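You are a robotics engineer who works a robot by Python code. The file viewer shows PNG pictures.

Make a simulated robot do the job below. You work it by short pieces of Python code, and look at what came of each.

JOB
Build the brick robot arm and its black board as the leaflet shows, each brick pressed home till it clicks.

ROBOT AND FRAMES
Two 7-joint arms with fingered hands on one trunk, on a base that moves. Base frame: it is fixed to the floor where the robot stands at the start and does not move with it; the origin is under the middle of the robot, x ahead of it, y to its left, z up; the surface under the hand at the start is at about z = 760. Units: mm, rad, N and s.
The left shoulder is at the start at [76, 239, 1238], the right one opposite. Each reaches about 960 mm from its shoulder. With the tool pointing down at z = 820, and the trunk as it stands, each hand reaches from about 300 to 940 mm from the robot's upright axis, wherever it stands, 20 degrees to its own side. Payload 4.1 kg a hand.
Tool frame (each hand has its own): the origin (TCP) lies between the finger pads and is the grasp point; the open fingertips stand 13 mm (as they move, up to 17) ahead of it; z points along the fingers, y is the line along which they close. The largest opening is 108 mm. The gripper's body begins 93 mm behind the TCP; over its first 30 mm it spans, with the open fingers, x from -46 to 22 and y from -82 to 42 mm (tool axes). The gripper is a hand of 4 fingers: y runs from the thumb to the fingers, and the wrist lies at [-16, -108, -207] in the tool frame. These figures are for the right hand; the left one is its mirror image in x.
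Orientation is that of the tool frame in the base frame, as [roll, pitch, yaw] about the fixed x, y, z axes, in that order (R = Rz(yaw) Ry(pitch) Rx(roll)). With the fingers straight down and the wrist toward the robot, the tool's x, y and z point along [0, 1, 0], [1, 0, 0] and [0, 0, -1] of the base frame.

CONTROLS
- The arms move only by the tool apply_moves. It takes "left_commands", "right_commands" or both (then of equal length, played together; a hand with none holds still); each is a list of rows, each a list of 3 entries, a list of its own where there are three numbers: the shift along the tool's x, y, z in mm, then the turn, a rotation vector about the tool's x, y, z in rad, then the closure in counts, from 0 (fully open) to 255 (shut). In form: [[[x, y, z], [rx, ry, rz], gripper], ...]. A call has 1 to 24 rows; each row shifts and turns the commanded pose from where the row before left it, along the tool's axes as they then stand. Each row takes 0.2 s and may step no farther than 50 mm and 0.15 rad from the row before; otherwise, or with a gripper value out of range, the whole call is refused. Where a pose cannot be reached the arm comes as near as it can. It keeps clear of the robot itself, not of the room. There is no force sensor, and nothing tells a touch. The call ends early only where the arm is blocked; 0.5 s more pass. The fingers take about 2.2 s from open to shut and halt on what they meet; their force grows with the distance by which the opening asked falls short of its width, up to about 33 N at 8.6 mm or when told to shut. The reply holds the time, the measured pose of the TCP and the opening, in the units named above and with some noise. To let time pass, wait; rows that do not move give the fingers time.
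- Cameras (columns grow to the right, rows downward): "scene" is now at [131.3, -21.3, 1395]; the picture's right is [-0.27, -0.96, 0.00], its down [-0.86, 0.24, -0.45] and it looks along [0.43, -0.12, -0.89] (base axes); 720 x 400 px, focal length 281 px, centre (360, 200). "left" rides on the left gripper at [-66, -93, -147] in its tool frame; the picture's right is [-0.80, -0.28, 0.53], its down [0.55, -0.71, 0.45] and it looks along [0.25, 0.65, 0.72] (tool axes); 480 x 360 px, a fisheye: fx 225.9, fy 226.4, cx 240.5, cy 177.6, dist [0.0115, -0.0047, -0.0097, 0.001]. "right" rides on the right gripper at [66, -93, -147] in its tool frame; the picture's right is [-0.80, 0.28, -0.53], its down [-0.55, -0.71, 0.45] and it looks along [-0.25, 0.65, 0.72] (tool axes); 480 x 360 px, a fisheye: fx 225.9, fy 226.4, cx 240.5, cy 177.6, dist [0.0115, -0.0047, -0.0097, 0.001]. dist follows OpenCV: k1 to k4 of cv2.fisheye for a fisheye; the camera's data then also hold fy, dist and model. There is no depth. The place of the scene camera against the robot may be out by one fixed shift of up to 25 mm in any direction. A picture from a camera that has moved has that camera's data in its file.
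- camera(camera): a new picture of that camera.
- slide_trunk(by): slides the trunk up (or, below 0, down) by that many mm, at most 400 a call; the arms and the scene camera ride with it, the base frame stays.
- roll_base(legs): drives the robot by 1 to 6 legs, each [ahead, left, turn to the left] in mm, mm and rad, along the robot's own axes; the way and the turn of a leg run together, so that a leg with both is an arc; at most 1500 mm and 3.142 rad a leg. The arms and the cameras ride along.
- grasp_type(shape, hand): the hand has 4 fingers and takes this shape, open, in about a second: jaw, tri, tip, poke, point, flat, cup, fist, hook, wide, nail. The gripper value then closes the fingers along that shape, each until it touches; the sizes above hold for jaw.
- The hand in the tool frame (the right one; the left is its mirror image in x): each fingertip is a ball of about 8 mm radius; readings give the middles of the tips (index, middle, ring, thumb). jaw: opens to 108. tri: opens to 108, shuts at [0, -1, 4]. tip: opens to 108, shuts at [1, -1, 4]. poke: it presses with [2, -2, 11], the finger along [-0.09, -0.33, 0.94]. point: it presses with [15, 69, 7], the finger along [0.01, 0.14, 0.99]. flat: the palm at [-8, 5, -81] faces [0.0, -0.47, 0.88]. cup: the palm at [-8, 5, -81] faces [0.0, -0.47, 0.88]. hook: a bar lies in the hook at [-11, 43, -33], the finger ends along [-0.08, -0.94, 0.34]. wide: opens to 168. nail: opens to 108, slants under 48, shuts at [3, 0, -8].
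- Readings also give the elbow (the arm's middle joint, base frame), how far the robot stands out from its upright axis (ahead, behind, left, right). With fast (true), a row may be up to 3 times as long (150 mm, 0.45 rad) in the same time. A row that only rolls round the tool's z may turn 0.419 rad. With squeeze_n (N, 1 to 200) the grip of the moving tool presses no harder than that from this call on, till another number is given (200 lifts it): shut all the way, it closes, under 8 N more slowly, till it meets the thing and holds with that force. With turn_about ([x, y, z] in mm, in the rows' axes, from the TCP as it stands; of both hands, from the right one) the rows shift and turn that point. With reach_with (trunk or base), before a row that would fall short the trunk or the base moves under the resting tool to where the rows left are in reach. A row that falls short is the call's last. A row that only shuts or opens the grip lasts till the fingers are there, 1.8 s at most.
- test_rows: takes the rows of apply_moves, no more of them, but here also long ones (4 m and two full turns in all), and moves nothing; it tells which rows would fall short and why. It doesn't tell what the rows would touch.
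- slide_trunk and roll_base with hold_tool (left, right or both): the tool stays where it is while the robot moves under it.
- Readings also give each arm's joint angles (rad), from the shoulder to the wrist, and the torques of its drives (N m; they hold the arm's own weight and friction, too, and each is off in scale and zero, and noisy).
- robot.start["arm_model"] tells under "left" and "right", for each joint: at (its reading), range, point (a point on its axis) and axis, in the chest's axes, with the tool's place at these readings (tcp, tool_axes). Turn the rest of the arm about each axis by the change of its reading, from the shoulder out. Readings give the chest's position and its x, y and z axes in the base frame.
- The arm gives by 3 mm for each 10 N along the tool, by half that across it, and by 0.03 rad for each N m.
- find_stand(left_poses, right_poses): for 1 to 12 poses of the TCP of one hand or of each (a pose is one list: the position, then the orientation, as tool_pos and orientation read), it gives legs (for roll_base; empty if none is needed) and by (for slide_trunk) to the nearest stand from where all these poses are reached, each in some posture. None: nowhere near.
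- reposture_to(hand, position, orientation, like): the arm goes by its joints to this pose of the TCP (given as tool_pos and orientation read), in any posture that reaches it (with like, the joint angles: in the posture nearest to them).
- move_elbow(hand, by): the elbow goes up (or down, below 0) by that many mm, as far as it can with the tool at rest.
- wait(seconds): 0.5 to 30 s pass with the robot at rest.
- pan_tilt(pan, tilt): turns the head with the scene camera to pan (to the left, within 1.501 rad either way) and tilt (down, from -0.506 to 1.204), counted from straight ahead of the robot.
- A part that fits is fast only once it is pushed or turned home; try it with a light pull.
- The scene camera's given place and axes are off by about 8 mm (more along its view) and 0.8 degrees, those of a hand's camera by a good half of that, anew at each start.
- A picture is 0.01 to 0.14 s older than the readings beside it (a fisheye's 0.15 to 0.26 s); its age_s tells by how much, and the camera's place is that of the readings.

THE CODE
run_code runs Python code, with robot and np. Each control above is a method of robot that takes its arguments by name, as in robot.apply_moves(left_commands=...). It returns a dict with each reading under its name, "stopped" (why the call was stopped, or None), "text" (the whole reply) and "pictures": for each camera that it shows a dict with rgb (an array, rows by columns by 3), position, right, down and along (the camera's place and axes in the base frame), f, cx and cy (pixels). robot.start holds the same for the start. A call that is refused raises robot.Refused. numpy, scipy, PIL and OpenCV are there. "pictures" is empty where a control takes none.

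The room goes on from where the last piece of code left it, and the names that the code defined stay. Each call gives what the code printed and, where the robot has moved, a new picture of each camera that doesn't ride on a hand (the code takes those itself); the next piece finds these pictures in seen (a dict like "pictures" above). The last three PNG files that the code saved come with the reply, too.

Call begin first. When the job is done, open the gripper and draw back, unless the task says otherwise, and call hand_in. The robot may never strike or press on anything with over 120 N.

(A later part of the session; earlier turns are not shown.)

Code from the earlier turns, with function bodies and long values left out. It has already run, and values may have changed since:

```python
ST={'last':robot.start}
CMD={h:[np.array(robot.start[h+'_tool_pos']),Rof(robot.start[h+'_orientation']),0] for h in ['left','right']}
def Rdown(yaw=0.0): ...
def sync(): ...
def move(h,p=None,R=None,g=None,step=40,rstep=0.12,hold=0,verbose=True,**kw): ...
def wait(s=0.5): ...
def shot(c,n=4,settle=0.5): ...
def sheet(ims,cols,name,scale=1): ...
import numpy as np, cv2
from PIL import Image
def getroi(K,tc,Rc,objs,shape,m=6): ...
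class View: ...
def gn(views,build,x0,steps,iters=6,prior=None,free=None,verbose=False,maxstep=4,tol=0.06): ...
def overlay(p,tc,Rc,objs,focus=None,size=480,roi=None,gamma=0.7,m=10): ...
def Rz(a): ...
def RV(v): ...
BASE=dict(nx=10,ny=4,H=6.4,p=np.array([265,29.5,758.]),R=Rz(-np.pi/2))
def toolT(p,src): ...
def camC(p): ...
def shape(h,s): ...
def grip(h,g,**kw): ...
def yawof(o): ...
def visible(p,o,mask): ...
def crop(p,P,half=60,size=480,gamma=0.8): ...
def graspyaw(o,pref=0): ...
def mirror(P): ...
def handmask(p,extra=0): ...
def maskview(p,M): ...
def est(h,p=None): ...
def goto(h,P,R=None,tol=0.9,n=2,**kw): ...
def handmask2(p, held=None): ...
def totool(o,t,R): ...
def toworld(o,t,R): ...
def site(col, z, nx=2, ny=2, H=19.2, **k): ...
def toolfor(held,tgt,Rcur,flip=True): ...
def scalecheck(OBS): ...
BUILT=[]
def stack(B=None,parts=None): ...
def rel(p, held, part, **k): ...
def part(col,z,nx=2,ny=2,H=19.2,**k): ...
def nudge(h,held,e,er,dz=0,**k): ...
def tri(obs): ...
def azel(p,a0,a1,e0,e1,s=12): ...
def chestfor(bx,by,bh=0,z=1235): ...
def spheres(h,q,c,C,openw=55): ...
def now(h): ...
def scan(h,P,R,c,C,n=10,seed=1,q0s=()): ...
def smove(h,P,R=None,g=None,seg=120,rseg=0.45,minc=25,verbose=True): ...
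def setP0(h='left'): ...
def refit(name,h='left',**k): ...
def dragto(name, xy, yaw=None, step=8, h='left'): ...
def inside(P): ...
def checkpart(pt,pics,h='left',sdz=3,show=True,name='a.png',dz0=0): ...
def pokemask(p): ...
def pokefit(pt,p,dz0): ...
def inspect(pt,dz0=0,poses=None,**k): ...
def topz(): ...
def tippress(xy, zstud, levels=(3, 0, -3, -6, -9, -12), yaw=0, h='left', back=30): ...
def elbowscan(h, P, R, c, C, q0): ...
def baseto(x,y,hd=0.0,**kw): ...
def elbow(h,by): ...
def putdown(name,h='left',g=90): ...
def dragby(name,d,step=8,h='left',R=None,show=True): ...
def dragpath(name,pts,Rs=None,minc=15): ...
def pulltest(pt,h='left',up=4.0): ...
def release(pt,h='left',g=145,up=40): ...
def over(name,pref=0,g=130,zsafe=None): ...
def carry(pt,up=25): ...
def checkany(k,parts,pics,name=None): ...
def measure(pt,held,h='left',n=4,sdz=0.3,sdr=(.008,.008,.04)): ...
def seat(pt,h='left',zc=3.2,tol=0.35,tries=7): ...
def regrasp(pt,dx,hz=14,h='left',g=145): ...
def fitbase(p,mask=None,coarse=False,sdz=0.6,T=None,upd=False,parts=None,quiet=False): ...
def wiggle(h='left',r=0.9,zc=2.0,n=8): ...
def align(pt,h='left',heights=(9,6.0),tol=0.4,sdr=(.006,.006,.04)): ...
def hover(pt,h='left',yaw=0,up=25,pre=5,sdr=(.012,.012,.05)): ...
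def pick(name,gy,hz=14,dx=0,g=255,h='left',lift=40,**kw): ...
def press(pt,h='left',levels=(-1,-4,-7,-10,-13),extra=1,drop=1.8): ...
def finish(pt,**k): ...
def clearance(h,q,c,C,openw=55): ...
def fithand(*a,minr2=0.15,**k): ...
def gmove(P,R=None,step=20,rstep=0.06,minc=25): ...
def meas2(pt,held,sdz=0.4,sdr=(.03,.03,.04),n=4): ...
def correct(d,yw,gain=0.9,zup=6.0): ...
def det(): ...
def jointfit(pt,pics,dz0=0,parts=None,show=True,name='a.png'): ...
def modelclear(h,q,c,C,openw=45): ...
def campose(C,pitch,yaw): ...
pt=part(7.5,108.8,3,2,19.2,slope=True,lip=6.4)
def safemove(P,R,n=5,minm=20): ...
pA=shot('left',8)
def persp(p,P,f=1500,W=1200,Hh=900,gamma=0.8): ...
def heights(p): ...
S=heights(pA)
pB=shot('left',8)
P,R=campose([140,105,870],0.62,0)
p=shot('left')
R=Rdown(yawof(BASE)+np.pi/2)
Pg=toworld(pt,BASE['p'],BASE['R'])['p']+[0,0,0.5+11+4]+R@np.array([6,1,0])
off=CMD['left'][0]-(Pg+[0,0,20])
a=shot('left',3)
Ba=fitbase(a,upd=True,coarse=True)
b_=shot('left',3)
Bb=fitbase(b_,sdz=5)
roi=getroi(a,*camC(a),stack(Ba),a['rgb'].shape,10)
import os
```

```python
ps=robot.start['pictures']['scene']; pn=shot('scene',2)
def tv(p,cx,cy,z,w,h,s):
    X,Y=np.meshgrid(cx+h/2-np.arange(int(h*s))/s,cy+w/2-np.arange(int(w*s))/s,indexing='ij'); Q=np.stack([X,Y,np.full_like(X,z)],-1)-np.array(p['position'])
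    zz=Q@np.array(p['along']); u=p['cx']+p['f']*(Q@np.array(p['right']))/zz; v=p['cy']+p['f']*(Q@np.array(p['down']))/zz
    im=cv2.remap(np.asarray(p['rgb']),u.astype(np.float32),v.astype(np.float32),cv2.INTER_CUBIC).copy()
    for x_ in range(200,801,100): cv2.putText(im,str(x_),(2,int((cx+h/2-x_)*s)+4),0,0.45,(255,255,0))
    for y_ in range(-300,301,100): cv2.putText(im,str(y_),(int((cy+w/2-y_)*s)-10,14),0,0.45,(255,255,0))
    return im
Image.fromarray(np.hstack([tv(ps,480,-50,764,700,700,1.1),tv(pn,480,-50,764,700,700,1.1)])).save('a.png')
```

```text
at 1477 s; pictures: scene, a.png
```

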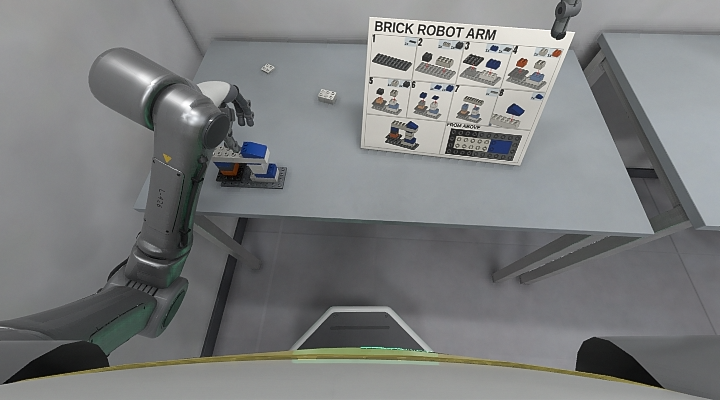

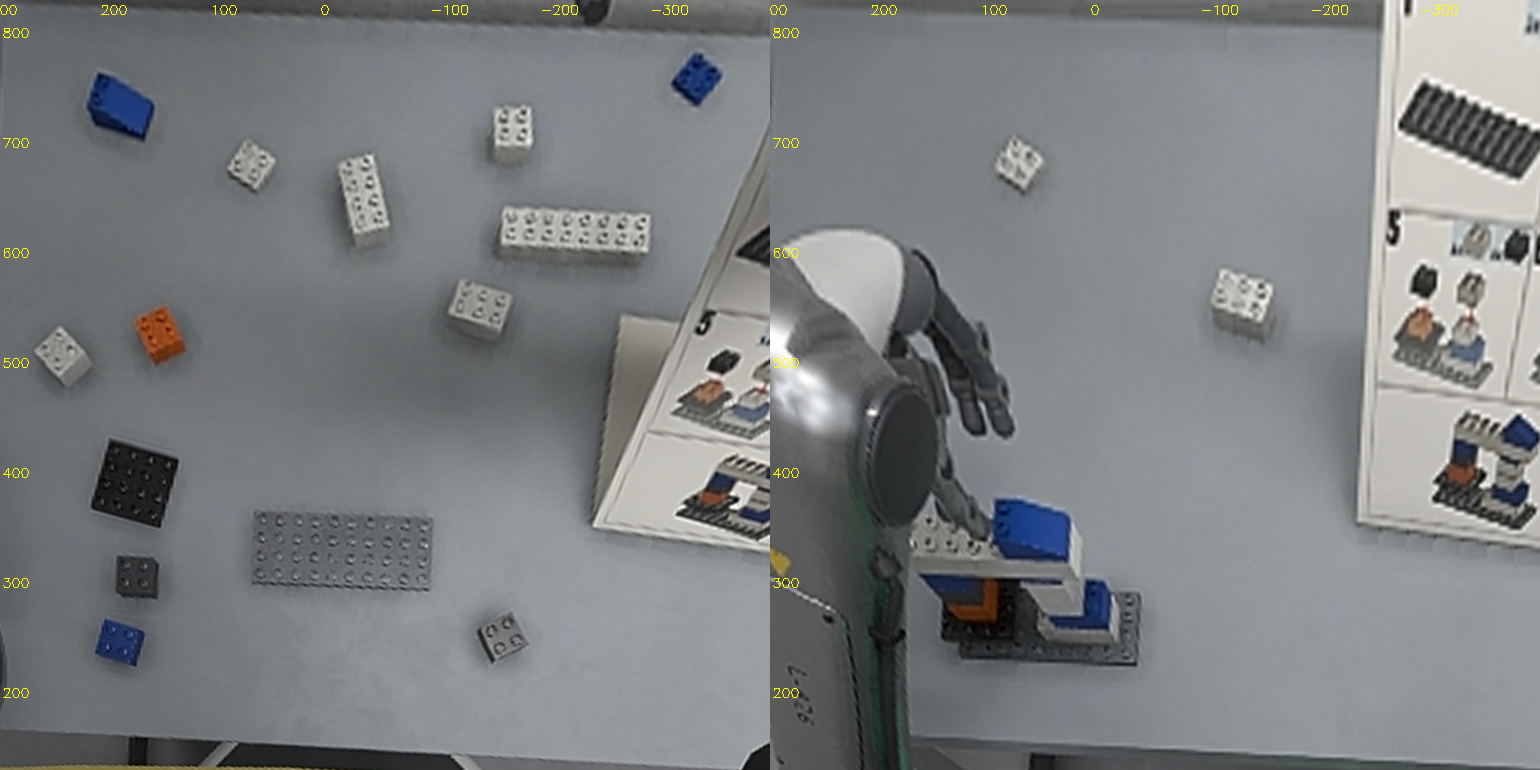

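```python
beam=BUILT[-2]
p=shot('left'); fitbase(p,upd=True,coarse=True)
def gp(): 
    R=Rdown(yawof(BASE)+np.pi/2); return BASE['p']+BASE['R']@np.array([-9,0,89.6+0.5+11.5+4])+R@np.array([0,1,0]),R
Pg,R=gp(); smove('left',Pg+[0,0,65],R,verbose=False); p=shot('left'); fitbase(p,upd=True,coarse=True); Pg,R=gp()
goto('left',Pg+[0,0,40],R); off=CMD['left'][0]-(Pg+[0,0,40]); move('left',Pg+off,step=8,verbose=False)
grip('left',255,squeeze_n=15); a=shot('left',3); print('gap',ST['last']['left_finger_gap'],ST['last']['left_fingertips']); Ba=fitbase(a,upd=True,coarse=True)
move('left',Pg+off+[0,0,4],step=1.5,verbose=False); b_=shot('left',3); Bb=fitbase(b_,sdz=5)
print('hand rose',toolT(b_,'both')[0][2]-toolT(a,'both')[0][2],'base rose',Bb['p'][2]-Ba['p'][2])
roi=getroi(a,*camC(a),stack(Ba),a['rgb'].shape,10)
sheet([overlay(q,*camC(q),[],size=600,roi=roi)[:,:600] for q in (a,b_)],2,'b.png')
```

```text
plate [266.08  32.76 759.54] -93.46 r2 0.76
plate [265.64  32.14 759.33] -93.37 r2 0.66
left goto [267.17  41.07 904.6 ] left over [-1.03  0.22  0.1 ] [-0.99  5.04 -1.64] cmd offset [ 0.47 -0.98  1.27]
gap 25.7 [[-9.0, 18.5, 3.3], [9.7, 20.3, 4.5], [27.0, -7.2, -67.0], [0.7, -22.9, 3.0]]
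plate [265.78  31.94 758.88] -93.55 r2 0.7
plate [266.99  31.79 763.03] -94.02 r2 0.68
hand rose 5.009411596757218 base rose 4.152155306136478
at 1487 s; pictures: scene, b.png
```

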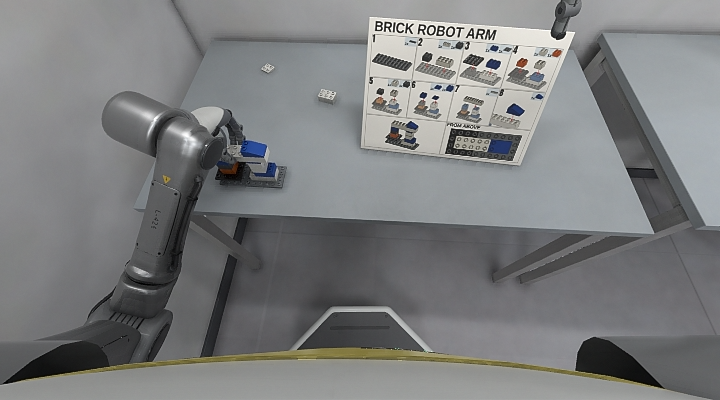

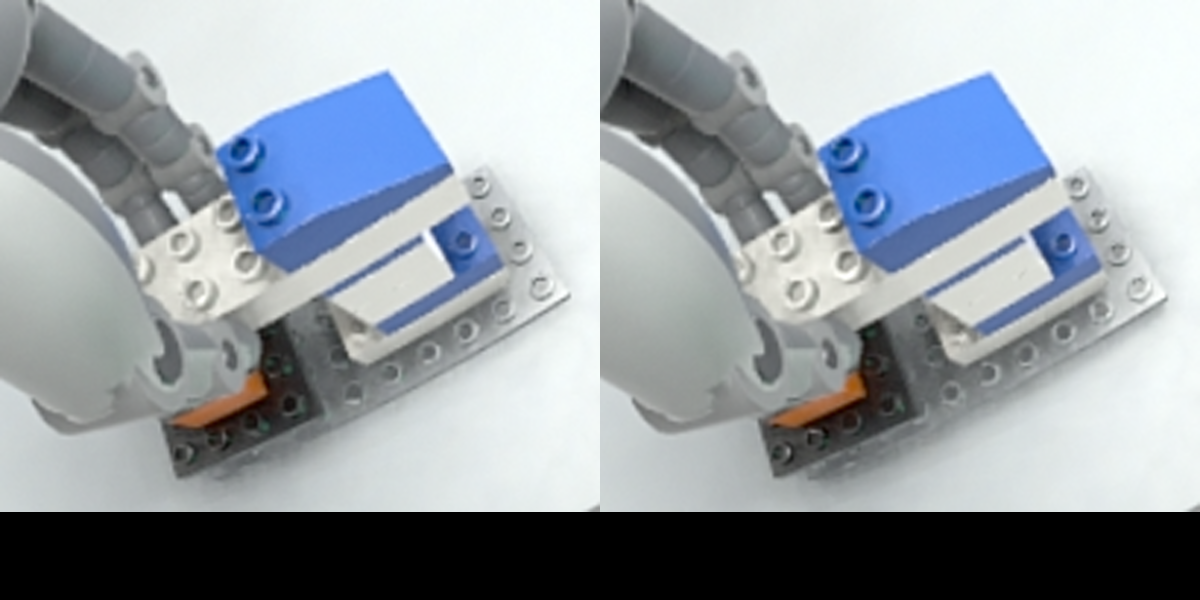

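```python
dlt=np.array([66,-50,0.]); move('left',Pg+off+dlt+[0,0,4],Rz(0.025)@CMD['left'][1],step=5,verbose=False)
BASE['p']=BASE['p']+dlt; BASE['R']=Rz(0.025)@BASE['R']
p=shot('left',3); Bb=fitbase(p,sdz=5,coarse=True,upd=True)
move('left',Pg+off+dlt+[0,0,-1.5],step=1.2,verbose=False); p=shot('left',3); Bb=fitbase(p,sdz=5,upd=True); print(ST['last']['left_joint torques'][:4])
grip('left',120); move('left',CMD['left'][0]+[0,0,70],step=10,verbose=False)
p=shot('left',3); fitbase(p,coarse=True,upd=True); print(now('left'))
```

```text
plate [330.36 -18.65 763.05] -93.5 r2 0.56
plate [330.44 -18.89 759.79] -93.38 r2 0.71
[12.37, 4.85, 3.05, 5.32]
plate [330.33 -18.46 759.44] -93.54 r2 0.68
{'leaf': 244, 'lwall': 250, 'fwall': 452, 'table': 152, 'model': 162}
at 1497 s; pictures: scene
```

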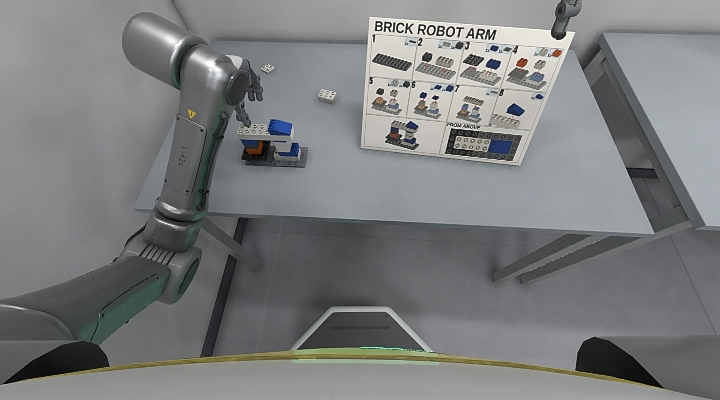

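```python
shape('left','tip'); grip('left',170)
safemove([320,135,940],Rdown(0),3)
P,R=campose([175,50,862],0.72,0); safemove(P+[0,5,70],R,5); safemove(P,R,4)
pC=shot('left',8); heights(pC)
Image.fromarray(persp(pC,BASE['p']+[0,5,64],f=1050,W=1200,Hh=1000,gamma=.6)).save('a.png')
```

```text
[321.2 136.2 938.3] (105, 176) {'leaf': 388, 'lwall': 176, 'fwall': 473, 'table': 191, 'model': 190} [0.297, 0.476, 0.03, 2.14, 0.417, -1.737, 0.297]
[337.  123.4 879.1] (63, 101) {'leaf': 366, 'lwall': 208, 'fwall': 480, 'table': 140, 'model': 117} [-0.105, 0.216, 0.012, 2.066, 0.119, -0.593, 0.106]
[339.  117.1 807.7] (43, 30) {'leaf': 337, 'lwall': 213, 'fwall': 478, 'table': 69, 'model': 101} [-0.131, 0.171, -0.007, 1.89, 0.12, -0.391, 0.051]
plate [330.63 -18.61 758.94] -93.36 r2 0.68
dz [ 0.49  0.2   0.36  0.21  0.52  0.11  0.21  0.32  0.45  0.07 -0.03  0.16] rest [ 0.21 -0.32 -0.31 -0.    0.   -0.01] r2 0.7055846762345377
at 1510 s; pictures: scene, a.png
```

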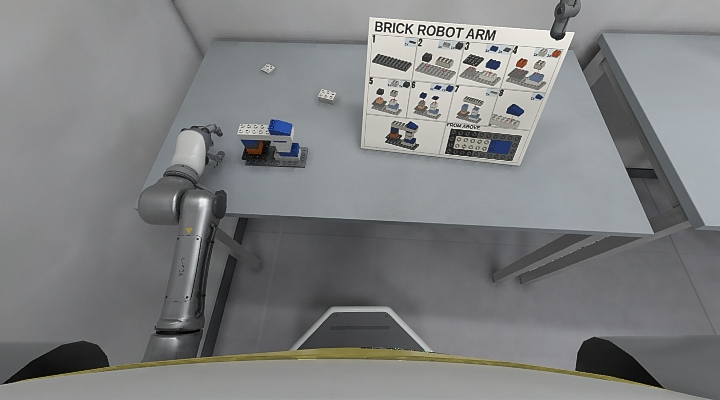

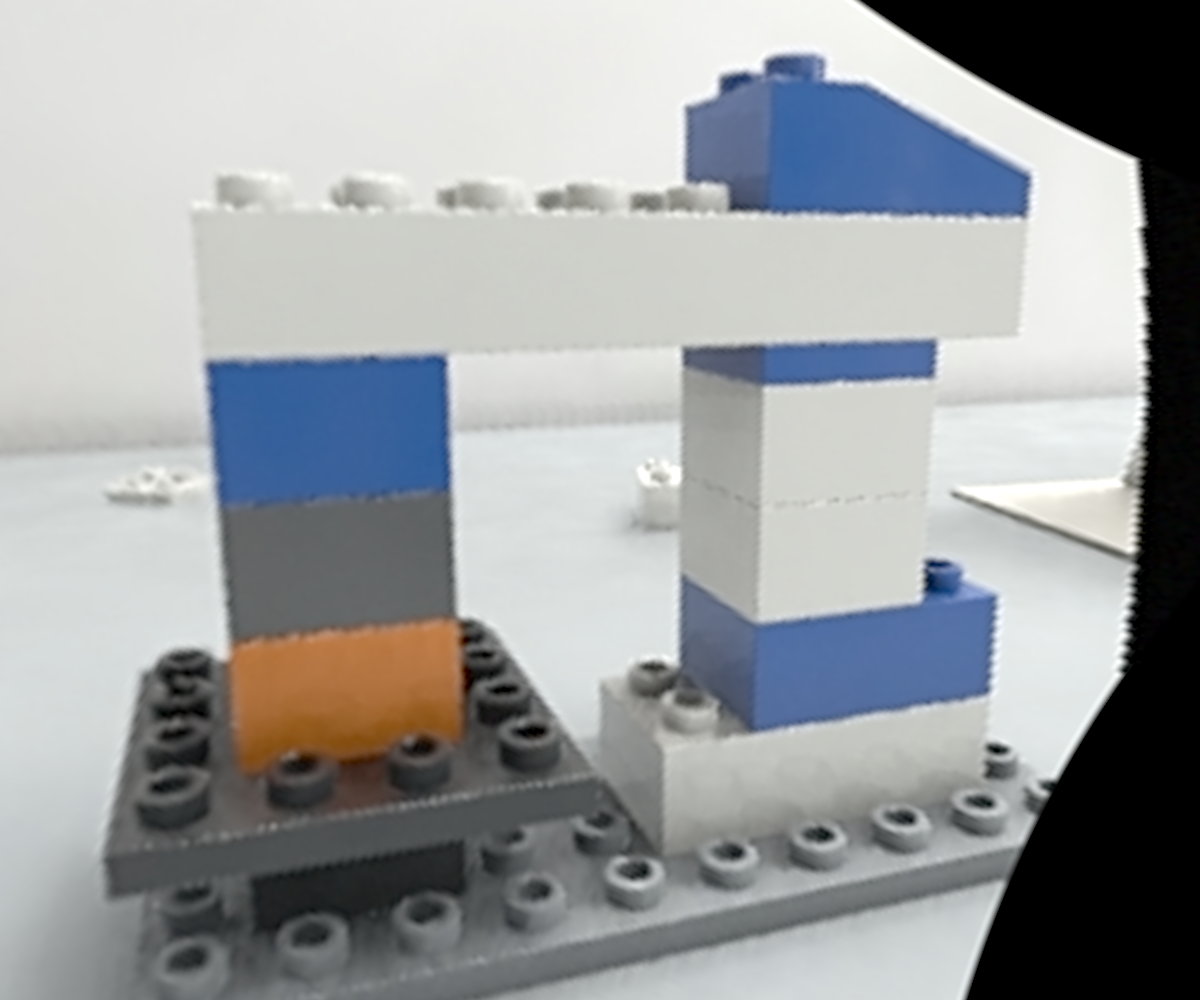

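```python
safemove(P+[0,15,75],R,4); safemove([310,140,990],Rdown(0),5)
grip('left',0)
baseto(-420,-250,0); sync(); wait(2)
r=ST['last']; print(r['left_tool_pos'],r['left_finger_gap'],r['right_tool_pos'],r['right_finger_gap'])
```

```text
[339.4 131.1 883.8] (72, 106) {'leaf': 373, 'lwall': 199, 'fwall': 478, 'table': 145, 'model': 122} [-0.099, 0.246, 0.017, 2.066, 0.133, -0.599, 0.126]
[310.4 142.3 990. ] (145, 226) {'leaf': 404, 'lwall': 134, 'fwall': 485, 'table': 207, 'model': 239} [0.34, 0.609, 0.024, 2.22, 0.555, -1.817, 0.422]
base [-423.0, -253.5, 0.006] None L [149.7, 122.3, 989.5] R [120.1, -499.8, 1168.1]
    {'leaf': 449, 'lwall': 164, 'fwall': 645, 'table': 284, 'model': 309} {'leaf': 339, 'lwall': 818, 'fwall': 634, 'table': 462, 'model': 612} []
[149.7, 122.3, 989.7] 103.9 [120.0, -499.9, 1168.2] 103.7
at 1523 s; pictures: scene
```

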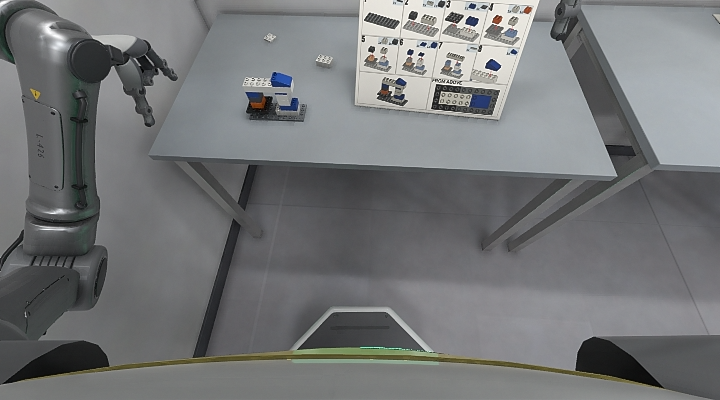

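Request:
hand_in()

```text
Handed in.
```

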